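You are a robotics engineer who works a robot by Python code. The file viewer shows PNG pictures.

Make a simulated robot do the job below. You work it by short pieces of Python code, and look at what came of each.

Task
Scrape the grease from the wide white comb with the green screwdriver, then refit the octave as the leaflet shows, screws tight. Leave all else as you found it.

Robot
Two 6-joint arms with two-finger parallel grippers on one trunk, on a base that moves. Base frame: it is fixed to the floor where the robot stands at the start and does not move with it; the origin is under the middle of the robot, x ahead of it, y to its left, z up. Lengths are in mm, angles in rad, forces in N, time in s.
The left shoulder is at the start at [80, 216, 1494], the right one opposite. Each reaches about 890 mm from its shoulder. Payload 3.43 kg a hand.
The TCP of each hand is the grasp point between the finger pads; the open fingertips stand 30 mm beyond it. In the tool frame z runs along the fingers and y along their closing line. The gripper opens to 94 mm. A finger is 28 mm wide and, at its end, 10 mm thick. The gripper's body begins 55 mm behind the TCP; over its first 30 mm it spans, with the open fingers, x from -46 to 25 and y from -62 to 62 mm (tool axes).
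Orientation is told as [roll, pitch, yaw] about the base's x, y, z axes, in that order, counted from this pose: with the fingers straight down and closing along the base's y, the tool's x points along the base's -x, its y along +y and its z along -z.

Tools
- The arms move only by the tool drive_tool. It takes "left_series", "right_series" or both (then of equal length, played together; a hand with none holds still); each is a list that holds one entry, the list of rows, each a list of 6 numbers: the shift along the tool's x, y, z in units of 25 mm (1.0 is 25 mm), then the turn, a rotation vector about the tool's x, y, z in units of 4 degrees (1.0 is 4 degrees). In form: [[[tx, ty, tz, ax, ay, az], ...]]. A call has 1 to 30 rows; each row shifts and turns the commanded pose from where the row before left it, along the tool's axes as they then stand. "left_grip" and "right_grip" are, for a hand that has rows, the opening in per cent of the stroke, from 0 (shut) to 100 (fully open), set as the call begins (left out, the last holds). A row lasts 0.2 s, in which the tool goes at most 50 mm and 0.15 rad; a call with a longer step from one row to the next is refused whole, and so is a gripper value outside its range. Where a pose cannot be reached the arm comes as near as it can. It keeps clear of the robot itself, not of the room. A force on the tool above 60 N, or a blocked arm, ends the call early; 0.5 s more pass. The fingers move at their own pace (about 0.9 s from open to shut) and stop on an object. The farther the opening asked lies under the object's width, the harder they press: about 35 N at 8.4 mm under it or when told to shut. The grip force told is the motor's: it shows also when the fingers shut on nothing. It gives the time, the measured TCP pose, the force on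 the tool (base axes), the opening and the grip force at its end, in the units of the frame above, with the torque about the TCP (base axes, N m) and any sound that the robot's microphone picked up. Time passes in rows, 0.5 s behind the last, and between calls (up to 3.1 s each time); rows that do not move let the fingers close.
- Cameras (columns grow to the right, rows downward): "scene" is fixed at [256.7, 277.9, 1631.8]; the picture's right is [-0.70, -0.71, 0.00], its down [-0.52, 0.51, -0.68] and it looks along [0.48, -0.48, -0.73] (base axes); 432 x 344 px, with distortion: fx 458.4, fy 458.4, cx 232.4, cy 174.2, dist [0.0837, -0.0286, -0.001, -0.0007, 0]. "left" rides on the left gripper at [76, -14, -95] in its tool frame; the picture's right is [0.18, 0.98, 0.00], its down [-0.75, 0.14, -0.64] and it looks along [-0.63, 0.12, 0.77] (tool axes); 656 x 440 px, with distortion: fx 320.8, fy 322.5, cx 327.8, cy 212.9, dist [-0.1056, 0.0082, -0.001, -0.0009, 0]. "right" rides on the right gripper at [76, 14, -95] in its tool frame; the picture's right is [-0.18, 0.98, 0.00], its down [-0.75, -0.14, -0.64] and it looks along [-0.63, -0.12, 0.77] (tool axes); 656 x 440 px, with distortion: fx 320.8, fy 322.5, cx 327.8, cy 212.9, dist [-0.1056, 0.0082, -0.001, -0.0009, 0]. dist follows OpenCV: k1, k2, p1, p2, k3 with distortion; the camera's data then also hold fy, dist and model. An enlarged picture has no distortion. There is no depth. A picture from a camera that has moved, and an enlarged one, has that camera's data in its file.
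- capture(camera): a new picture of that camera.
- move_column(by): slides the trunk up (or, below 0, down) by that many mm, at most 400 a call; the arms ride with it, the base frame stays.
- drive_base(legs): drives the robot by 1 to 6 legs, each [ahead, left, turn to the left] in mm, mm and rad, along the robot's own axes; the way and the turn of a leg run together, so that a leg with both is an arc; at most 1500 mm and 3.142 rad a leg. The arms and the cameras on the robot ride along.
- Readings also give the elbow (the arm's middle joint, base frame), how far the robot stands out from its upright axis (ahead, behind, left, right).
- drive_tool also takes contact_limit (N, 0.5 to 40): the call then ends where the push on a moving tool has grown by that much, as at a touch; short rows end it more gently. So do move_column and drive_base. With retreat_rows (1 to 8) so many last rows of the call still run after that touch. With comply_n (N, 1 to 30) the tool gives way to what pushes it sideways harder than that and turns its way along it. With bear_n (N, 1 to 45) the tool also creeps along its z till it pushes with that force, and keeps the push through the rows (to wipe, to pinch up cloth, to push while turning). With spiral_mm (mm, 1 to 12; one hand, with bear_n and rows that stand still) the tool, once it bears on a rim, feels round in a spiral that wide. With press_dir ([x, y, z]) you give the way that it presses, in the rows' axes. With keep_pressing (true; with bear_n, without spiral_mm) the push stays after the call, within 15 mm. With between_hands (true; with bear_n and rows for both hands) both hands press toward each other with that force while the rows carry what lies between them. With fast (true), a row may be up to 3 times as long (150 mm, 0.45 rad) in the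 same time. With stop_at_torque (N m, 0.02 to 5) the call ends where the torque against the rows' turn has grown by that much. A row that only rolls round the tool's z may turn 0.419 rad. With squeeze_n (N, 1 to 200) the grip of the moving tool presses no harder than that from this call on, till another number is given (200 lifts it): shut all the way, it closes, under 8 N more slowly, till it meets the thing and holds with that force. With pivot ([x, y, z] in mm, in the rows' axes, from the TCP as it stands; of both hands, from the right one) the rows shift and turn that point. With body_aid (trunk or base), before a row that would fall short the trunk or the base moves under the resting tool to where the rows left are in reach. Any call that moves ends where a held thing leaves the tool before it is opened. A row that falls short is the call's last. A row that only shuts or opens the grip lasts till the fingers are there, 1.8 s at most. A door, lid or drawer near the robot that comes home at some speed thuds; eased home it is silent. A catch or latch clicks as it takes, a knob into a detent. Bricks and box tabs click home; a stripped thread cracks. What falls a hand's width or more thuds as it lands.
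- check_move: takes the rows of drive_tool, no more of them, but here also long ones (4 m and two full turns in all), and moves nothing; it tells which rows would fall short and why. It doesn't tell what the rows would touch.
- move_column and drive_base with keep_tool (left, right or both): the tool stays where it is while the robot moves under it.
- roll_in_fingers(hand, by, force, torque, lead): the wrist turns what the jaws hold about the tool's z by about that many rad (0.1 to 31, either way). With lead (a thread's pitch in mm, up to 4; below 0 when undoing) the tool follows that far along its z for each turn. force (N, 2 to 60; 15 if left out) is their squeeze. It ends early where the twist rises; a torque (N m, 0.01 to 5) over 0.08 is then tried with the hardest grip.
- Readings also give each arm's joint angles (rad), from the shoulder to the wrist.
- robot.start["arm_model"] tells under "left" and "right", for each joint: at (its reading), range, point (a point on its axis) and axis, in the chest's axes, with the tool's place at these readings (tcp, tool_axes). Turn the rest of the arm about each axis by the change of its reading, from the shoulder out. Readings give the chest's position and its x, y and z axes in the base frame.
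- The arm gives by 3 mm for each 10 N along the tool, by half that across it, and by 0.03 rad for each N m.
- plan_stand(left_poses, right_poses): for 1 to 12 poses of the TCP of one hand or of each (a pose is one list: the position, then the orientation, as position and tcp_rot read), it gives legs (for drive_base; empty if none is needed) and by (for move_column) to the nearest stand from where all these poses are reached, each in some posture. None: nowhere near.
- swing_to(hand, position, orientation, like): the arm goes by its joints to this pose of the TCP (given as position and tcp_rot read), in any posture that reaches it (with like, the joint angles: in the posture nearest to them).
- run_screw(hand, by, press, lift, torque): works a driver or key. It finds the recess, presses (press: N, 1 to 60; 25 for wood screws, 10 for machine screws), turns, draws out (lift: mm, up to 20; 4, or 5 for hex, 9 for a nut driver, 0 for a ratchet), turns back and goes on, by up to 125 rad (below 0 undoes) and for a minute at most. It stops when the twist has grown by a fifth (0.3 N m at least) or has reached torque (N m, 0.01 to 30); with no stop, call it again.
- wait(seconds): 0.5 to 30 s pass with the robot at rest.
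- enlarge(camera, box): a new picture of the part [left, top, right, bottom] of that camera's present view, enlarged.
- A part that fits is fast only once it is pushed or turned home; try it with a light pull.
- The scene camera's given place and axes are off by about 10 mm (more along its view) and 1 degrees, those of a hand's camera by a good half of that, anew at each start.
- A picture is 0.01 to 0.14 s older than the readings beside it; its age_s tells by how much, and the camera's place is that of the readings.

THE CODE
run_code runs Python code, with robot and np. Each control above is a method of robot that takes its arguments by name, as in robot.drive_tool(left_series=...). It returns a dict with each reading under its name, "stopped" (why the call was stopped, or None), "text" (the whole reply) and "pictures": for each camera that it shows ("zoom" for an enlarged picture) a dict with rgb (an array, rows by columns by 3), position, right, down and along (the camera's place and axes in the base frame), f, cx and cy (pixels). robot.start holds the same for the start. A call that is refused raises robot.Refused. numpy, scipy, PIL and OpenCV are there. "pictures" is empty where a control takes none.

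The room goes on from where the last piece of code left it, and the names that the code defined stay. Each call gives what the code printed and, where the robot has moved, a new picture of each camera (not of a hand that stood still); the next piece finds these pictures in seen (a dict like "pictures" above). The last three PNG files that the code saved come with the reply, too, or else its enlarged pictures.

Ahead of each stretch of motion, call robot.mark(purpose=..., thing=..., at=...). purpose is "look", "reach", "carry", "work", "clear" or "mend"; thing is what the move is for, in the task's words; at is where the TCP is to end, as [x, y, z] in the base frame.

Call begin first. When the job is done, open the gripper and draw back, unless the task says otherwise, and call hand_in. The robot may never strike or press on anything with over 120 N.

Request:
begin()

```text
The code runs in /workdir/runs/start0.
clock: 0.0
left_position: [520.3, 109.1, 1047.4]
left_tcp_rot: [0.0, 0.0, 0.001]
left_wrist_force: [0.1, 0.0, -0.6]
left_moment: [0.0, -0.01, -0.04]
left_finger_gap: 93.8
left_grasp_force: 0.1
left_joint angles: [-0.237, 0.314, 0.0, 1.667, 0.0, -1.979, 0.237]
left_elbow: [221.8, 179.9, 1161.4]
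right_position: [432.4, -281.9, 1008.4]
right_tcp_rot: [0.001, -0.002, -0.005]
right_wrist_force: [-0.4, -1.0, -0.1]
right_moment: [0.03, 0.0, 0.01]
right_finger_gap: 94.0
right_grasp_force: 0.0
right_joint angles: [0.185, 0.031, 0.0, 1.913, 0.002, -1.943, -0.182]
right_elbow: [128.8, -225.3, 1131.1]
trunk travel left (down, up): [-826.0, 14.0]
robot x, y, heading: [4.6, -2.4, -0.004]
stands out: [568.0, 332.0, 304.0, 343.0]
chest position: [0.7, 0.3, 1495.4]
chest axes: [[1.0, 0.0, -0.0002], [0.0, 1.0, 0.0], [0.0002, 0.0, 1.0]]
at 0 s; pictures: scene, right, left
```

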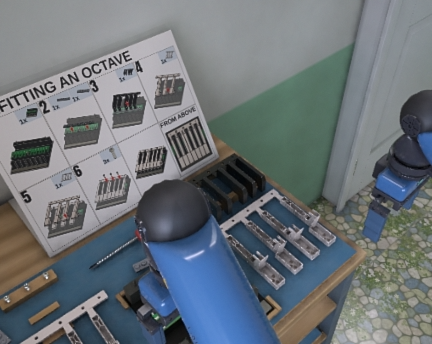

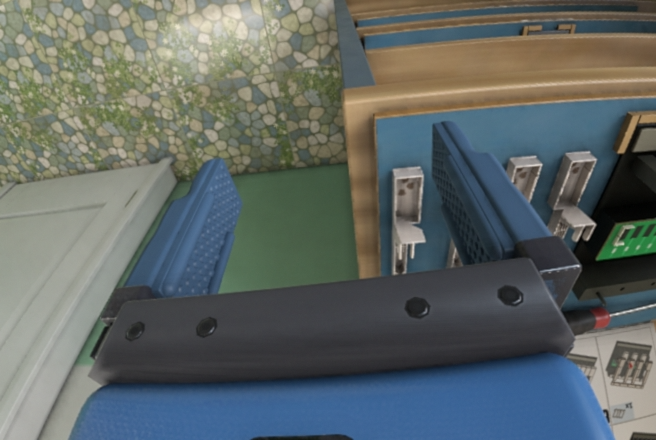

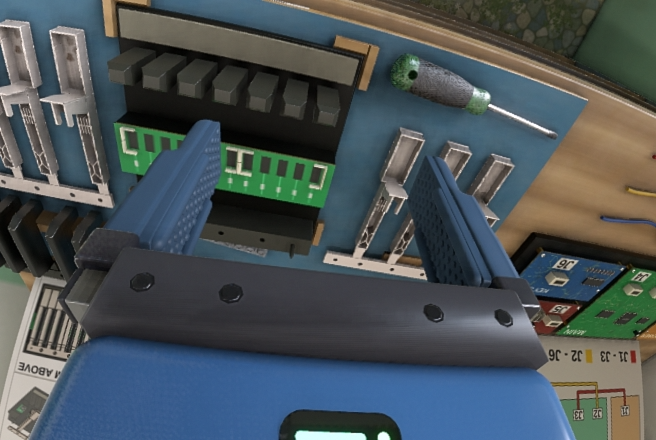

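```python
import numpy as np, cv2, json
from PIL import Image
print(robot.start.keys())
for k,v in robot.start.items():
    if k!='pictures': print(k, v)
for c,p in robot.start['pictures'].items():
    print(c,{k:(v if k!='rgb' else v.shape) for k,v in p.items()})
r=robot.enlarge(camera='scene',box=[0,20,230,260])
print(r['text'])
print({k:(v if k!='rgb' else v.shape) for k,v in r['pictures']['zoom'].items()})
```

```text
dict_keys(['stopped', 'text', 'clock', 'left_position', 'left_tcp_rot', 'left_wrist_force', 'left_moment', 'left_finger_gap', 'left_grasp_force', 'left_joint angles', 'left_elbow', 'right_position', 'right_tcp_rot', 'right_wrist_force', 'right_moment', 'right_finger_gap', 'right_grasp_force', 'right_joint angles', 'right_elbow', 'trunk travel left (down, up)', 'robot x, y, heading', 'stands out', 'chest position', 'chest axes', 'pictures', 'arm_model'])
stopped None
text clock: 0.0
left_position: [520.3, 109.1, 1047.4]
left_tcp_rot: [0.0, 0.0, 0.001]
left_wrist_force: [0.1, 0.0, -0.6]
left_moment: [0.0, -0.01, -0.04]
left_finger_gap: 93.8
left_grasp_force: 0.1
left_joint angles: [-0.237, 0.314, 0.0, 1.667, 0.0, -1.979, 0.237]
left_elbow: [221.8, 179.9, 1161.4]
right_position: [432.4, -281.9, 1008.4]
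right_tcp_rot: [0.001, -0.002, -0.005]
right_wrist_force: [-0.4, -1.0, -0.1]
right_moment: [0.03, 0.0, 0.01]
right_finger_gap: 94.0
right_grasp_force: 0.0
right_joint angles: [0.185, 0.031, 0.0, 1.913, 0.002, -1.943, -0.182]
right_elbow: [128.8, -225.3, 1131.1]
trunk travel left (down, up): [-826.0, 14.0]
robot x, y, heading: [4.6, -2.4, -0.004]
stands out: [568.0, 332.0, 304.0, 343.0]
chest position: [0.7, 0.3, 1495.4]
chest axes: [[1.0, 0.0, -0.0002], [0.0, 1.0, 0.0], [0.0002, 0.0, 1.0]]
clock 0.0
left_position [520.3, 109.1, 1047.4]
left_tcp_rot [0.0, 0.0, 0.001]
left_wrist_force [0.1, 0.0, -0.6]
left_moment [0.0, -0.01, -0.04]
left_finger_gap 93.8
left_grasp_force 0.1
left_joint angles [-0.237, 0.314, 0.0, 1.667, 0.0, -1.979, 0.237]
left_elbow [221.8, 179.9, 1161.4]
right_position [432.4, -281.9, 1008.4]
right_tcp_rot [0.001, -0.002, -0.005]
right_wrist_force [-0.4, -1.0, -0.1]
right_moment [0.03, 0.0, 0.01]
right_finger_gap 94.0
right_grasp_force 0.0
right_joint angles [0.185, 0.031, 0.0, 1.913, 0.002, -1.943, -0.182]
right_elbow [128.8, -225.3, 1131.1]
trunk travel left (down, up) [-826.0, 14.0]
robot x, y, heading [4.6, -2.4, -0.004]
stands out [568.0, 332.0, 304.0, 343.0]
chest position [0.7, 0.3, 1495.4]
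chest axes [[1.0, 0.0, -0.0002], [0.0, 1.0, 0.0], [0.0002, 0.0, 1.0]]
arm_model {'left': {'at': [-0.23806, 0.31364, 0.0, 1.66592, 0.0, -1.97973, 0.23806], 'range': [[-1.8675, 1.8675], [-1.15192, 2.16421], [0.0, 0.0], [0.03491, 2.56563], [-2.86234, 2.86234], [-2.00713, 2.00713], [-3.00197, 3.00197]], 'point': [[79.7, 215.7, 102.1], [79.7, 215.7, 0.2], [112.3, 207.8, -103.2], [222.7, 181.0, -333.1], [327.6, 155.5, -326.6], [520.1, 108.8, -240.7], [520.1, 108.8, -310.7]], 'axis': [[-0.0002, 0.0, 1.0], [-0.2358, -0.9718, 0.0], [0.0, 0.0, 0.0], [-0.2358, -0.9718, 0.0], [-0.8916, 0.2164, -0.3977], [-0.2358, -0.9718, 0.0], [-0.0002, 0.0, 1.0]], 'slides': [False, False, False, False, False, False, False], 'tcp': [520.1, 108.8, -445.7], 'tool_axes': [[-1.0, 0.0, -0.0002], [0.0, 1.0, 0.0], [0.0002, 0.0, -1.0]]}, 'right': {'at': [0.18448, 0.03211, 0.0, 1.91306, 0.0014, -1.94325, -0.18134], 'range': [[-1.8675, 1.8675], [-1.15192, 2.16421], [0.0, 0.0], [0.03491, 2.56563], [-2.86234, 2.86234], [-2.00713, 2.00713], [-3.00197, 3.00197]], 'point': [[79.7, -215.6, 102.1], [79.7, -215.6, 0.2], [83.1, -216.2, -108.4], [127.5, -224.5, -360.8], [233.8, -244.3, -358.1], [431.4, -281.2, -279.1], [431.5, -281.2, -349.1]], 'axis': [[0.0002, 0.0, -1.0], [-0.1835, -0.983, 0.0], [0.0, 0.0, 0.0], [-0.1835, -0.983, 0.0], [0.9149, -0.1707, 0.3658], [-0.183, -0.9831, -0.0013], [0.0023, 0.0008, -1.0]], 'slides': [False, False, False, False, False, False, False], 'tcp': [431.9, -281.0, -484.1], 'tool_axes': [[-1.0, 0.0027, -0.0023], [0.0027, 1.0, 0.0008], [0.0023, 0.0008, -1.0]]}}
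scene {'position': array([ 256.7,  277.9, 1631.8]), 'right': array([-0.7027, -0.7115,  0.    ]), 'down': array([-0.5209,  0.5144, -0.6812]), 'along': array([ 0.4847, -0.4787, -0.7321]), 'f': 458.4, 'cx': 232.4, 'cy': 174.2, 'fy': 458.4, 'dist': array([ 0.0837, -0.0286, -0.001 , -0.0007,  0.    ]), 'model': 'radial', 'age_s': 0.038, 'rgb': (344, 432, 3)}
right {'position': array([ 355.7, -265.7, 1103.9]), 'right': array([0.1848, 0.9828, 0.0011]), 'down': array([ 0.7523, -0.1422,  0.6433]), 'along': array([ 0.6324, -0.1181, -0.7656]), 'f': 320.8, 'cx': 327.8, 'cy': 212.9, 'fy': 322.5, 'dist': array([-0.1056,  0.0082, -0.001 , -0.0009,  0.    ]), 'model': 'radial', 'age_s': 0.028, 'rgb': (440, 656, 3)}
left {'position': array([ 444.2,   94.8, 1143.7]), 'right': array([-1.840e-01,  9.829e-01,  1.000e-04]), 'down': array([0.754 , 0.141 , 0.6415]), 'along': array([ 0.6306,  0.1181, -0.7671]), 'f': 320.8, 'cx': 327.8, 'cy': 212.9, 'fy': 322.5, 'dist': array([-0.1056,  0.0082, -0.001 , -0.0009,  0.    ]), 'model': 'radial', 'age_s': 0.033, 'rgb': (440, 656, 3)}
1.44 times; it has an f, cx and cy of its own
{'position': array([ 256.7,  277.9, 1631.8]), 'right': array([-0.7027, -0.7115,  0.    ]), 'down': array([-0.5209,  0.5144, -0.6812]), 'along': array([ 0.4847, -0.4787, -0.7321]), 'f': 660.0, 'cx': 330.6, 'cy': 219.7, 'age_s': 0.038, 'rgb': (343, 432, 3)}
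at 0 s; pictures: 002_zoom.png
```

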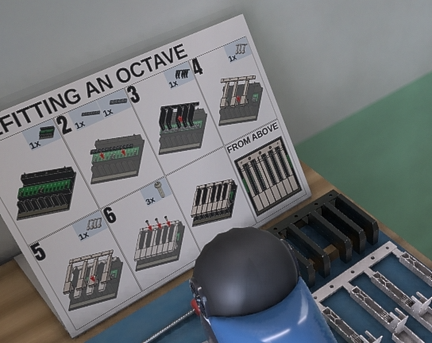

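```python
def zoom(cam,box):
    r=robot.enlarge(camera=cam,box=[int(b) for b in box]); return r['pictures']['zoom']
def save(name,img,scale=1):
    im=Image.fromarray(img) if isinstance(img,np.ndarray) else img
    if scale!=1: im=im.resize((int(im.width*scale),int(im.height*scale)),Image.LANCZOS)
    im.save(name)
boxes=[[0,98,72,182],[42,82,114,160],[88,62,160,140],[130,42,202,120],[20,165,100,245],[70,142,145,220],[115,122,190,195],[150,105,225,180]]
ims=[zoom('scene',b)['rgb'] for b in boxes]
print([i.shape for i in ims])
def tile(ims,cols,scale=1):
    h=max(i.shape[0] for i in ims); w=max(i.shape[1] for i in ims)
    rows=(len(ims)+cols-1)//cols
    out=np.zeros((rows*h,cols*w,3),np.uint8)
    for k,i in enumerate(ims):
        out[(k//cols)*h:(k//cols)*h+i.shape[0],(k%cols)*w:(k%cols)*w+i.shape[1]]=i
    return out
save('a.png',tile(ims[:4],2),1.5); save('b.png',tile(ims[4:],2),1.5)
```

```text
[(343, 432, 3), (343, 432, 3), (343, 432, 3), (343, 432, 3), (343, 432, 3), (343, 432, 3), (343, 432, 3), (343, 432, 3)]
at 0 s; pictures: a.png, b.png
```

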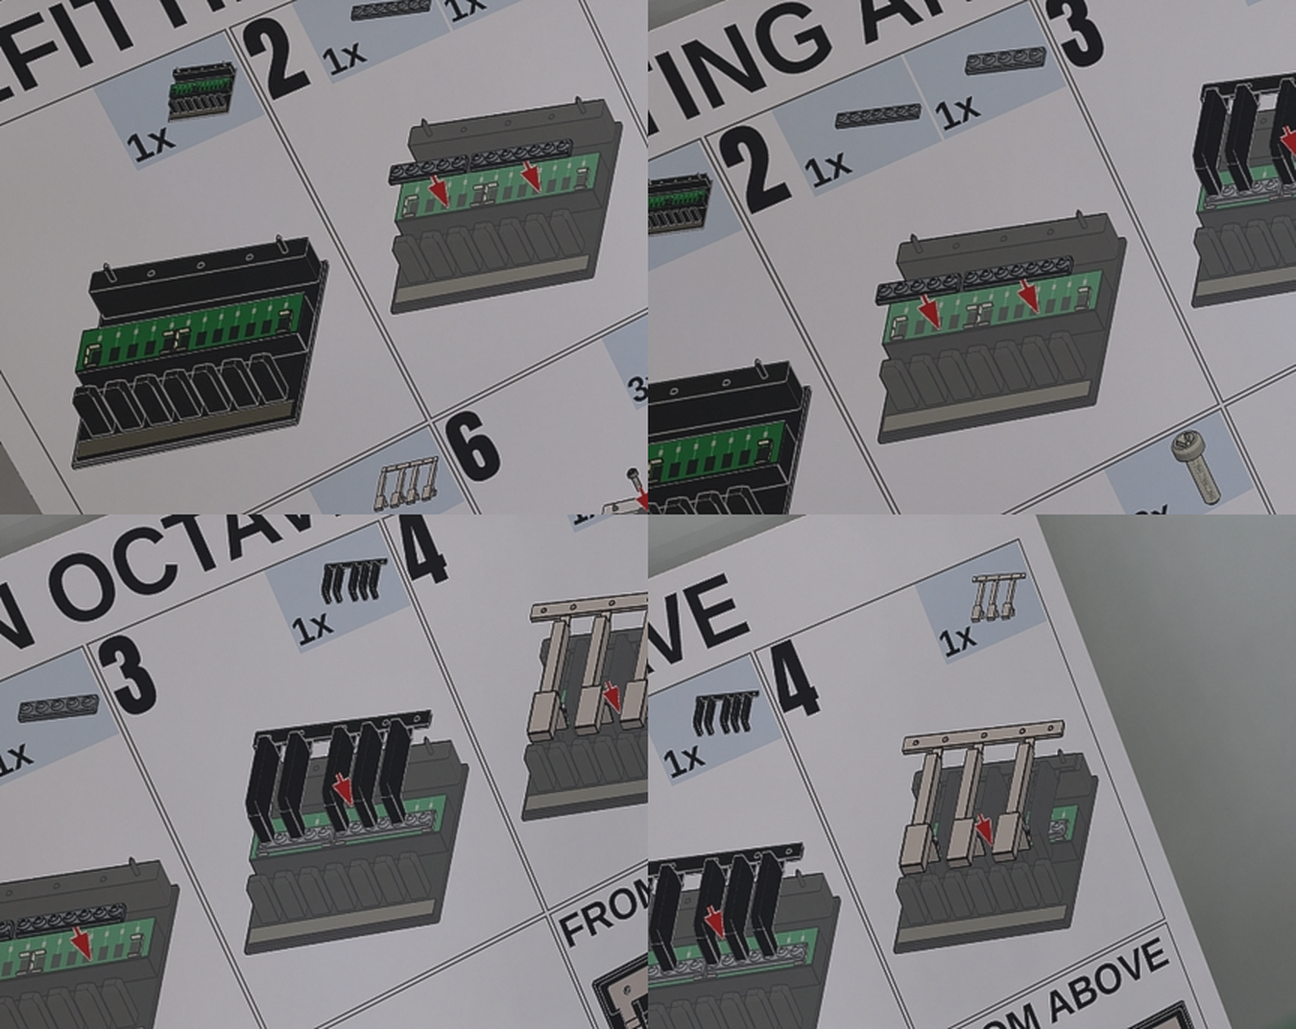

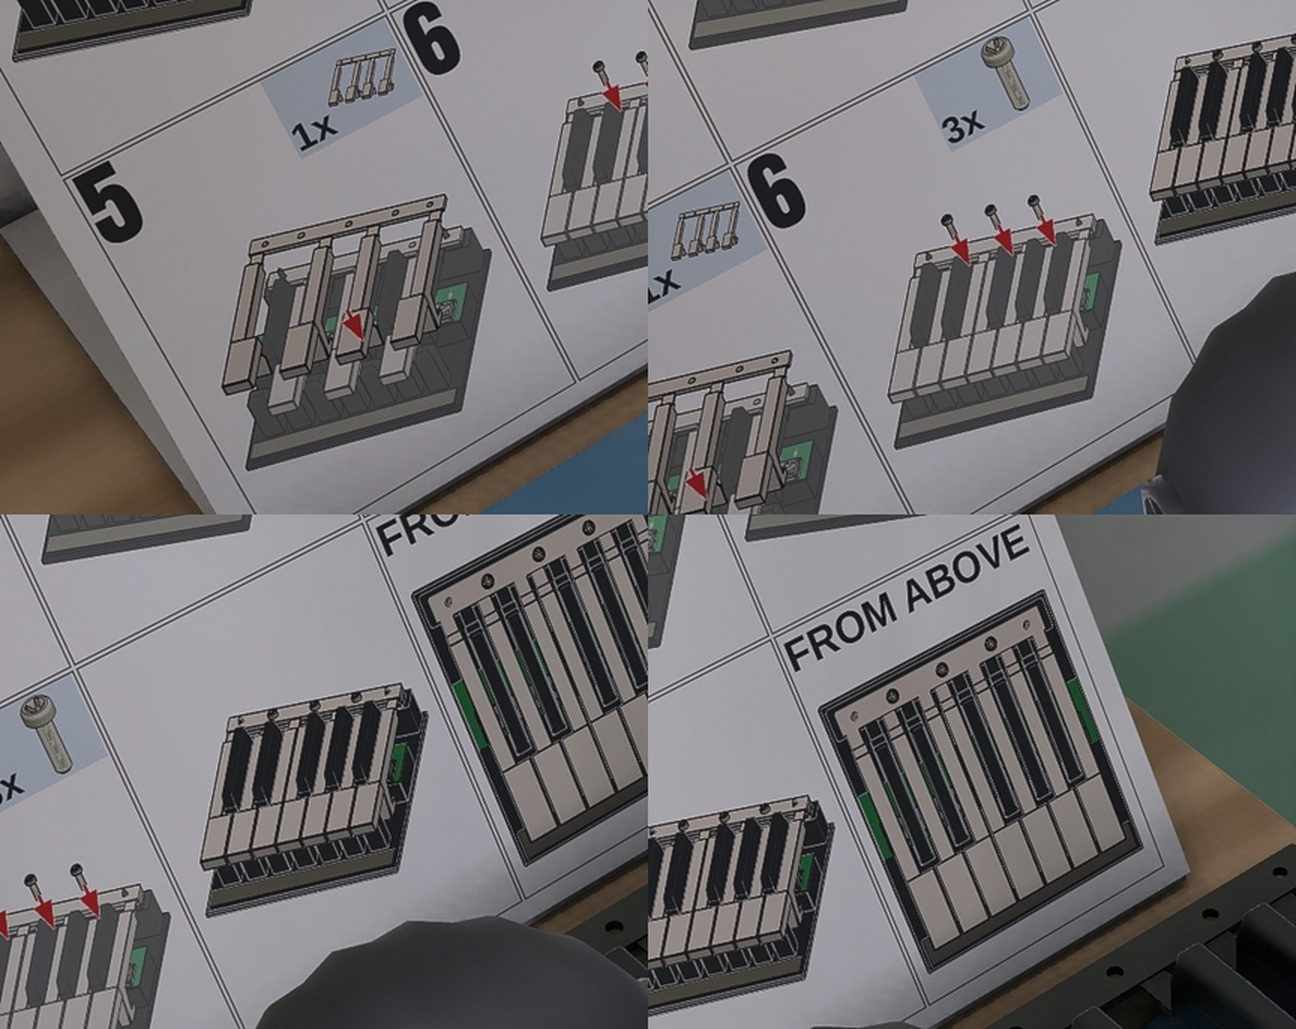

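```python
boxes=[[170,140,290,235],[220,175,340,270],[200,235,320,330],[70,225,190,320],[0,250,120,344],[100,260,220,344]]
ims=[zoom('scene',b)['rgb'] for b in boxes]
save('a.png',tile(ims[:4],2),1.6); save('b.png',tile(ims[4:],2),1.6)
save('c.png',robot.start['pictures']['left']['rgb'][::-1,::-1].copy(),2)
```

```text
at 0 s; pictures: a.png, b.png, c.png
```

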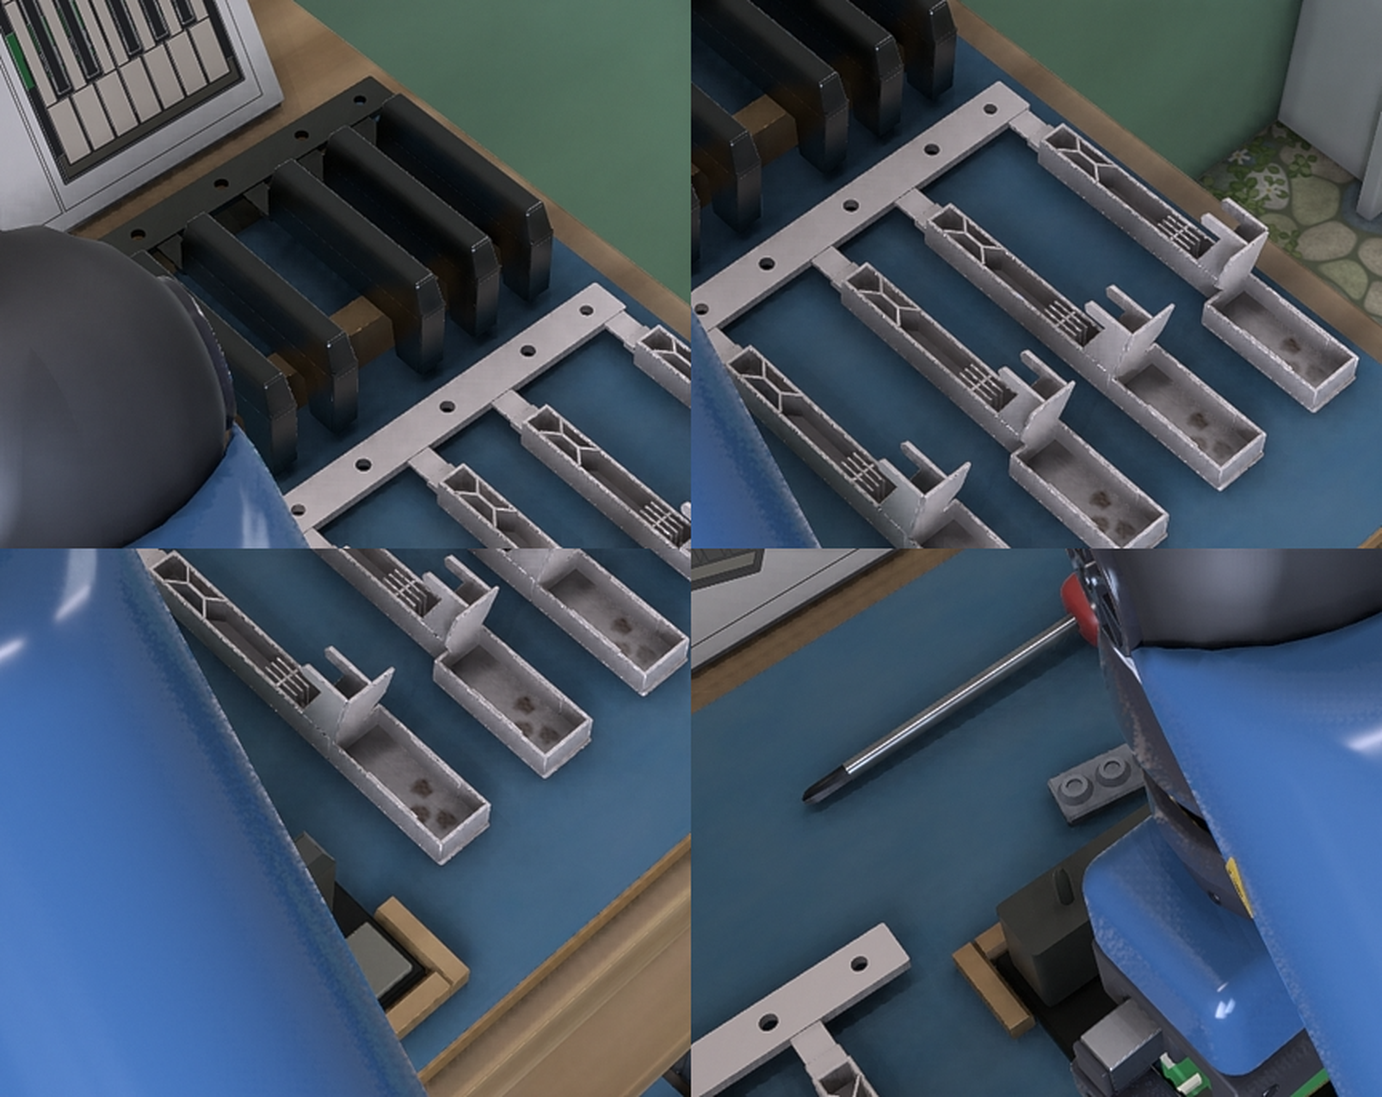

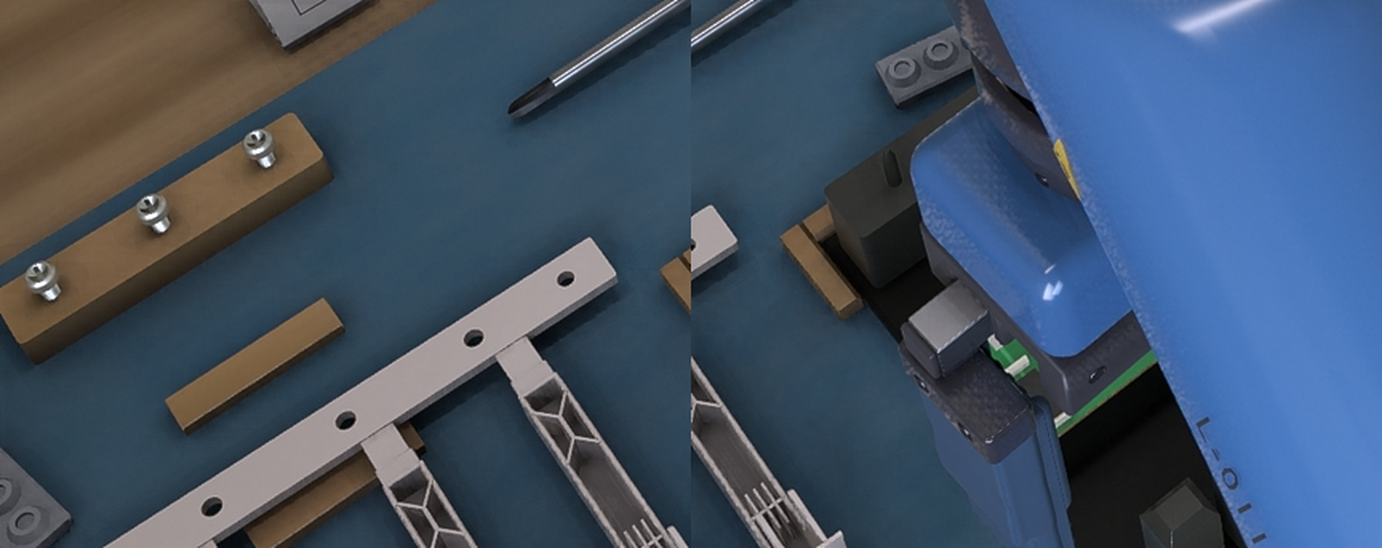

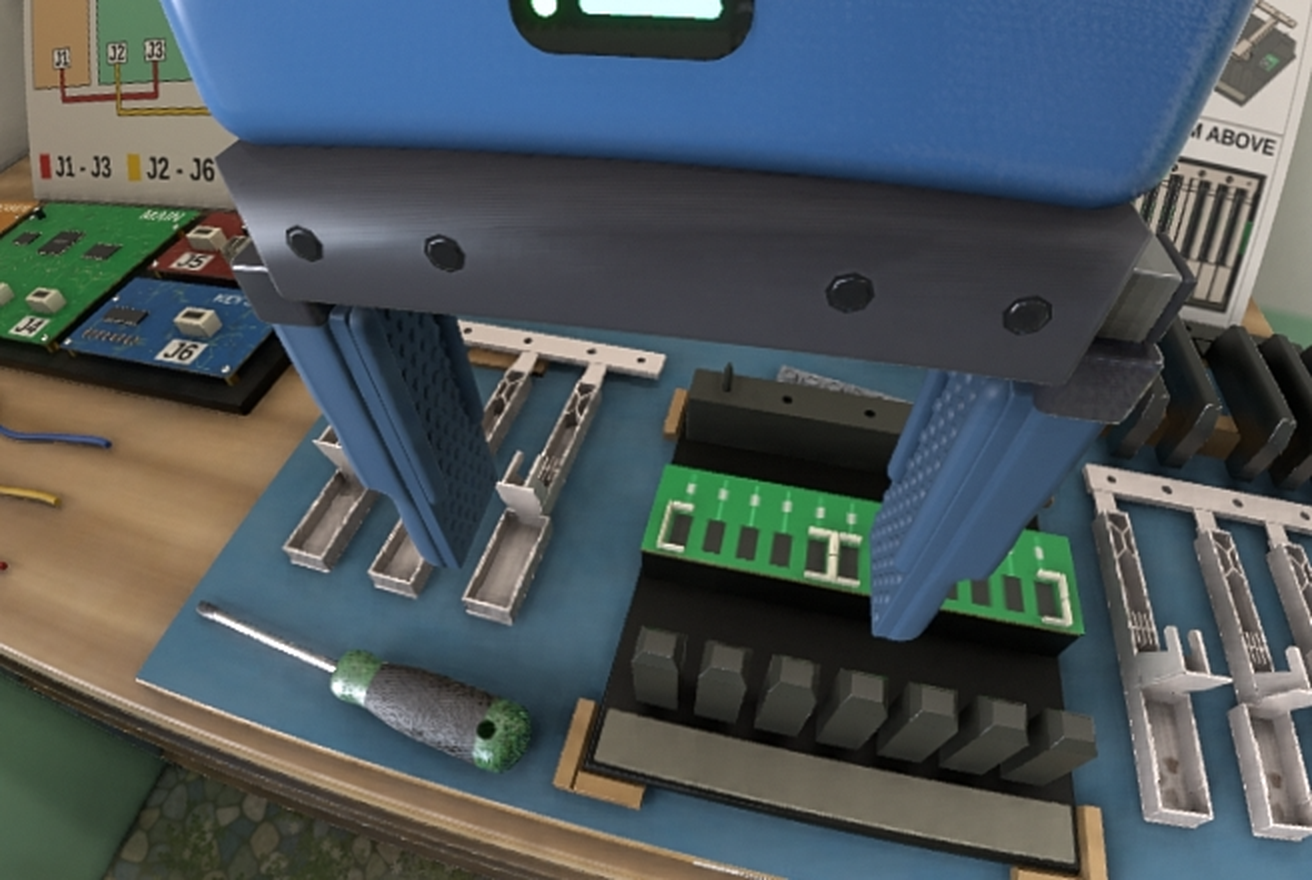

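```python
def rot180(i): return i[::-1,::-1].copy()
ims=[rot180(zoom('left',b)['rgb']) for b in [[0,0,170,114],[0,100,170,230],[380,40,570,160],[310,110,530,290]]]
print([i.shape for i in ims])
save('a.png',tile(ims,2),1.1)
ims=[rot180(zoom('left',b)['rgb']) for b in [[100,0,260,110],[230,20,390,130],[100,100,250,200],[210,130,370,270]]]
save('b.png',tile(ims,2),1.1)
ims=[rot180(zoom('right',b)['rgb']) for b in [[360,140,500,280],[480,130,620,260],[540,220,656,350],[520,90,656,200]]]
save('c.png',tile(ims,2),1.1)
```

```text
[(444, 656, 3), (444, 656, 3), (444, 656, 3), (444, 656, 3)]
at 0 s; pictures: a.png, b.png, c.png
```

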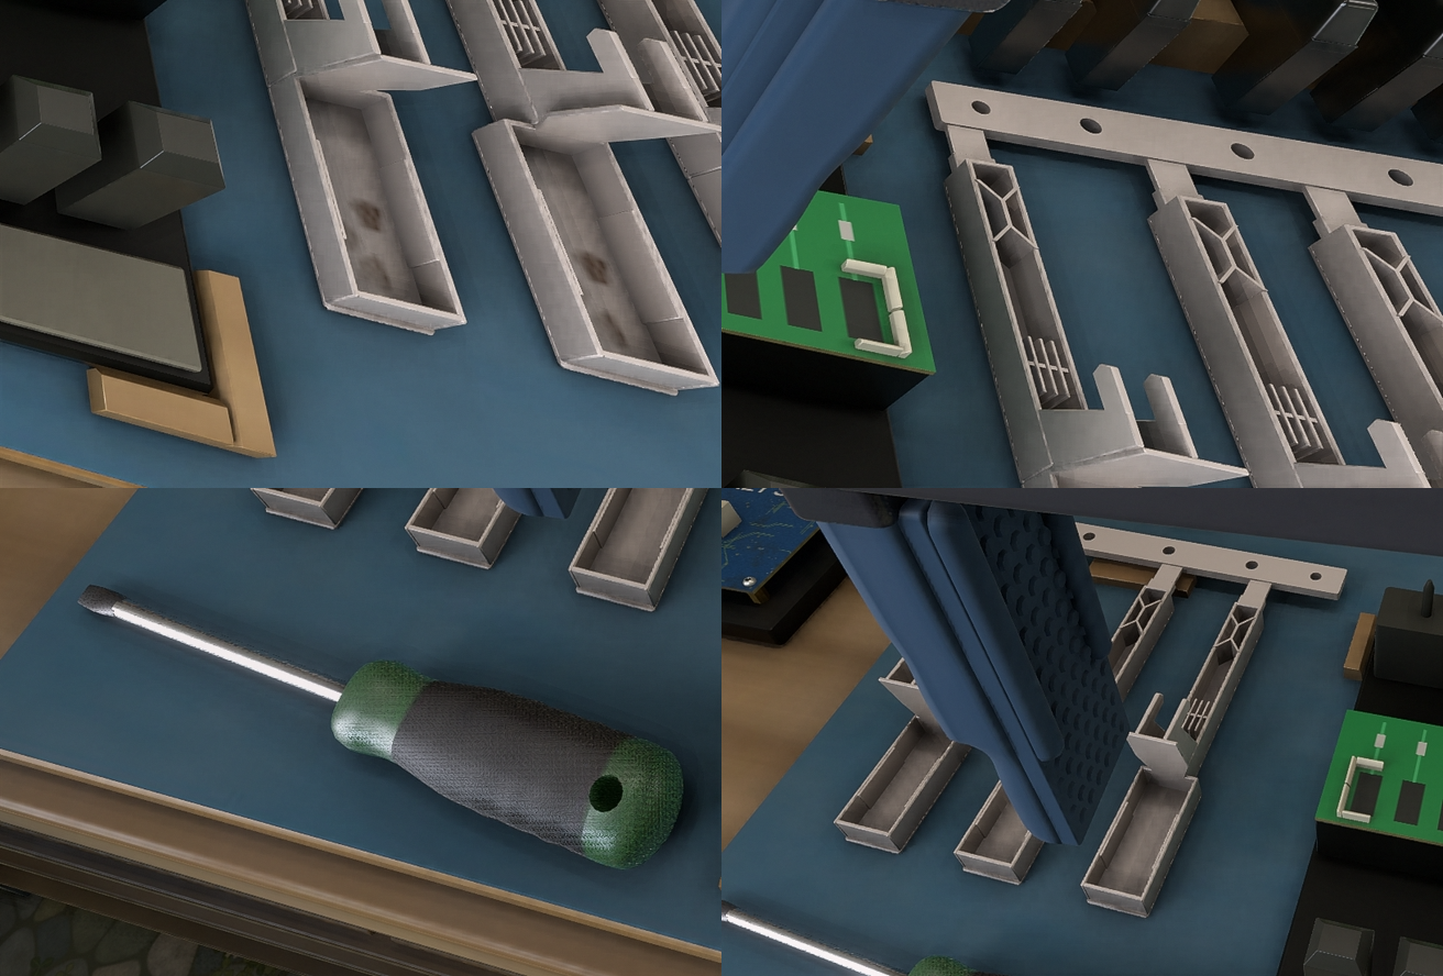

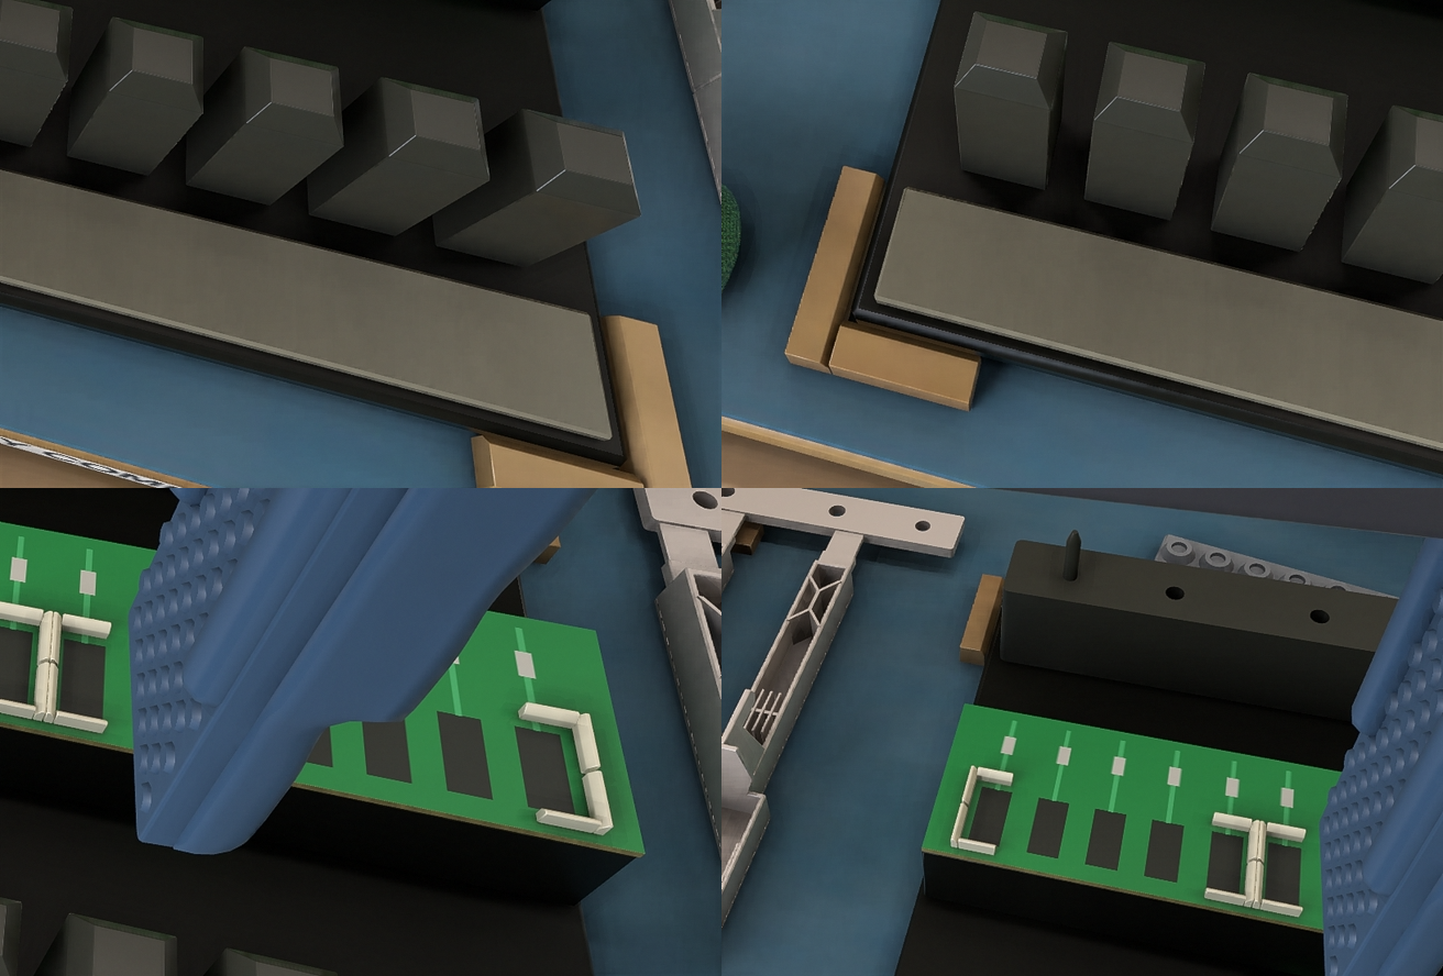

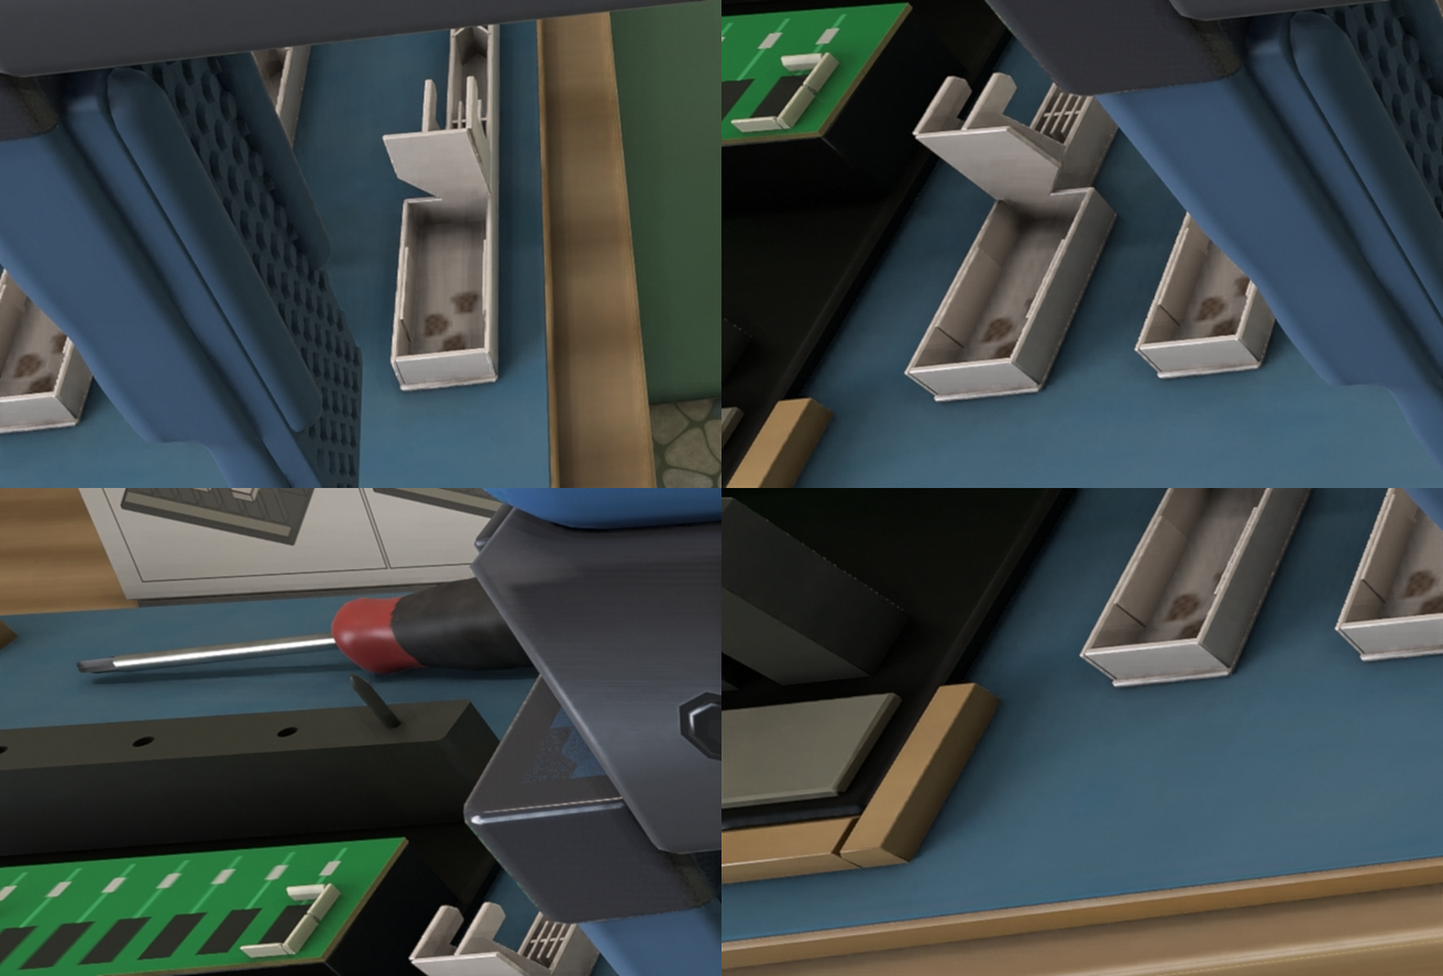

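```python
import time, pickle
from scipy.spatial.transform import Rotation as Rot
from scipy.optimize import least_squares
R0=np.array([[-1,0,0],[0,1,0],[0,0,-1.]])
def rpy2R(rpy): return Rot.from_euler('xyz',rpy).as_matrix()@R0
def R2rpy(R): return Rot.from_matrix(R@R0.T).as_euler('xyz')
SZ={'scene':(432,344),'left':(656,440),'right':(656,440)}
F0={'scene':458.4,'left':320.8,'right':320.8}
state=dict(robot.start)
V={}
def mosaic(cam,name,k=4,box=None):
    W,H=SZ[cam]
    if box is None: box=[0,0,W,H]
    w,h=W/k,H/k
    nx=int(np.ceil((box[2]-box[0]-w)/(w*0.92)))+1 if box[2]-box[0]>w else 1
    ny=int(np.ceil((box[3]-box[1]-h)/(h*0.92)))+1 if box[3]-box[1]>h else 1
    tiles=[]
    for y in np.linspace(box[1],max(box[1],box[3]-h),ny):
        for x in np.linspace(box[0],max(box[0],box[2]-w),nx):
            tiles.append(zoom(cam,[x,y,min(W,x+w),min(H,y+h)]))
    f=F0[cam]*k
    x0=min((0-t['cx'])/t['f'] for t in tiles); x1=max((t['rgb'].shape[1]-t['cx'])/t['f'] for t in tiles)
    y0=min((0-t['cy'])/t['f'] for t in tiles); y1=max((t['rgb'].shape[0]-t['cy'])/t['f'] for t in tiles)
    cx,cy=-x0*f,-y0*f; Wm,Hm=int((x1-x0)*f),int((y1-y0)*f)
    acc=np.zeros((Hm,Wm,3),np.float32); ws=np.zeros((Hm,Wm),np.float32)
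    for t in tiles:
        s=f/t['f']; M=np.array([[s,0,cx-s*t['cx']],[0,s,cy-s*t['cy']]])
        hh,ww=t['rgb'].shape[:2]
        wx=np.minimum(np.arange(ww),np.arange(ww)[::-1]); wy=np.minimum(np.arange(hh),np.arange(hh)[::-1])
        wt=np.minimum(np.minimum.outer(wy,wx),20).astype(np.float32)
        a=cv2.warpAffine(t['rgb'].astype(np.float32),M,(Wm,Hm),flags=cv2.INTER_CUBIC); b=cv2.warpAffine(wt,M,(Wm,Hm))
        acc+=a*b[...,None]; ws+=b
    img=np.clip(acc/np.maximum(ws,1e-6)[...,None],0,255).astype(np.uint8)
    t=tiles[0]
    v=dict(cam=cam,rgb=img,f=f,cx=cx,cy=cy,position=np.array(t['position']),R=np.array([t['right'],t['down'],t['along']]).T,tiles=tiles)
    if cam!='scene':
        v['tp']=np.array(state[cam+'_position']); v['tR']=rpy2R(state[cam+'_tcp_rot'])
    V[name]=v
    return v
t=time.time()
z=zoom('left',[300,200,409,273]); print(time.time()-t,{k:(v if k!='rgb' else v.shape) for k,v in z.items()})
z=zoom('left',[0,0,109,73]); print(time.time()-t,{k:(v if k!='rgb' else v.shape) for k,v in z.items()})
v=mosaic('scene','S0',5); print(time.time()-t,v['rgb'].shape,len(v['tiles']))
save('a.png',v['rgb'],0.7)
```

```text
1.3161399364471436 {'position': array([ 444.2,   94.8, 1143.7]), 'right': array([-1.840e-01,  9.829e-01,  1.000e-04]), 'down': array([0.754 , 0.141 , 0.6415]), 'along': array([ 0.6306,  0.1181, -0.7671]), 'f': 1913.0, 'cx': 166.2, 'cy': 79.7, 'age_s': 0.033, 'rgb': (444, 656, 3)}
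2.43288516998291 {'position': array([ 444.2,   94.8, 1143.7]), 'right': array([-1.840e-01,  9.829e-01,  1.000e-04]), 'down': array([0.754 , 0.141 , 0.6415]), 'along': array([ 0.6306,  0.1181, -0.7671]), 'f': 1240.9, 'cx': 1567.9, 'cy': 1017.5, 'age_s': 0.033, 'rgb': (444, 656, 3)}
33.66983723640442 (1705, 2128, 3) 36
at 0 s; pictures: a.png
```

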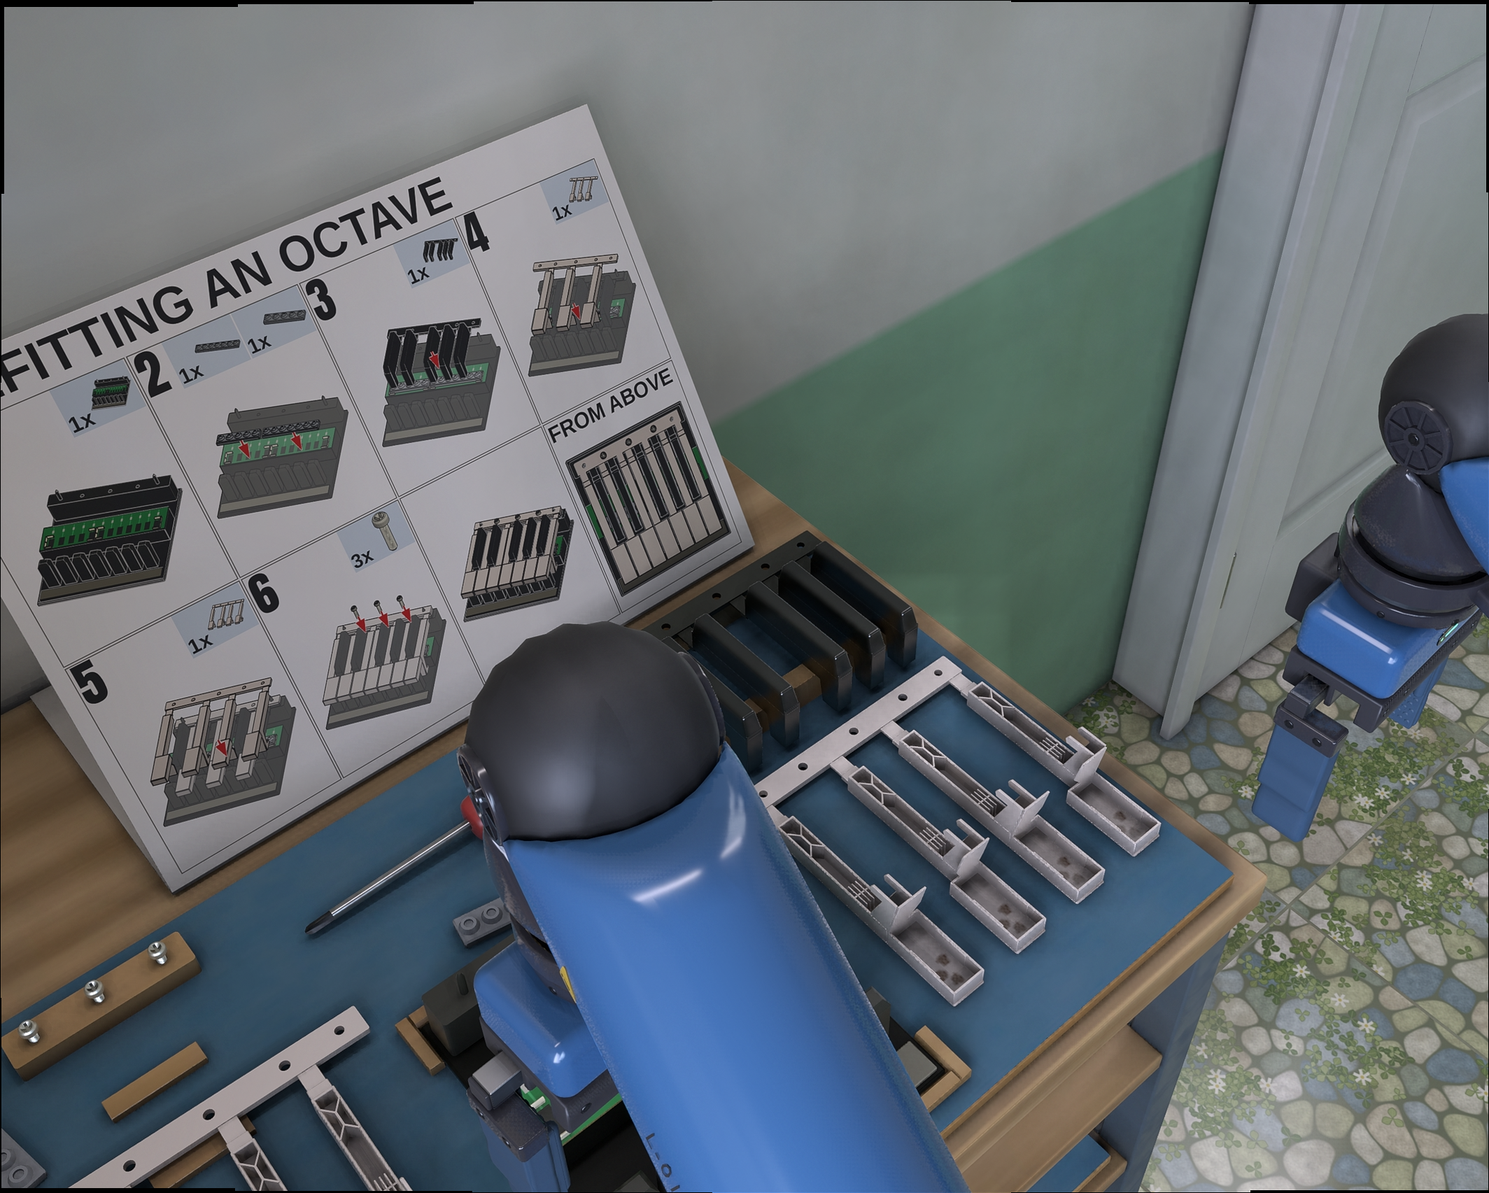

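```python
v=mosaic('left','L0',4,box=[0,0,656,340]); print(v['rgb'].shape)
save('a.png',rot180(v['rgb']),0.5)
v=mosaic('right','R0',4,box=[330,60,656,380]); print(v['rgb'].shape)
save('b.png',rot180(v['rgb']),0.7)
```

```text
(1705, 3270, 3)
(1592, 1598, 3)
at 0 s; pictures: a.png, b.png
```

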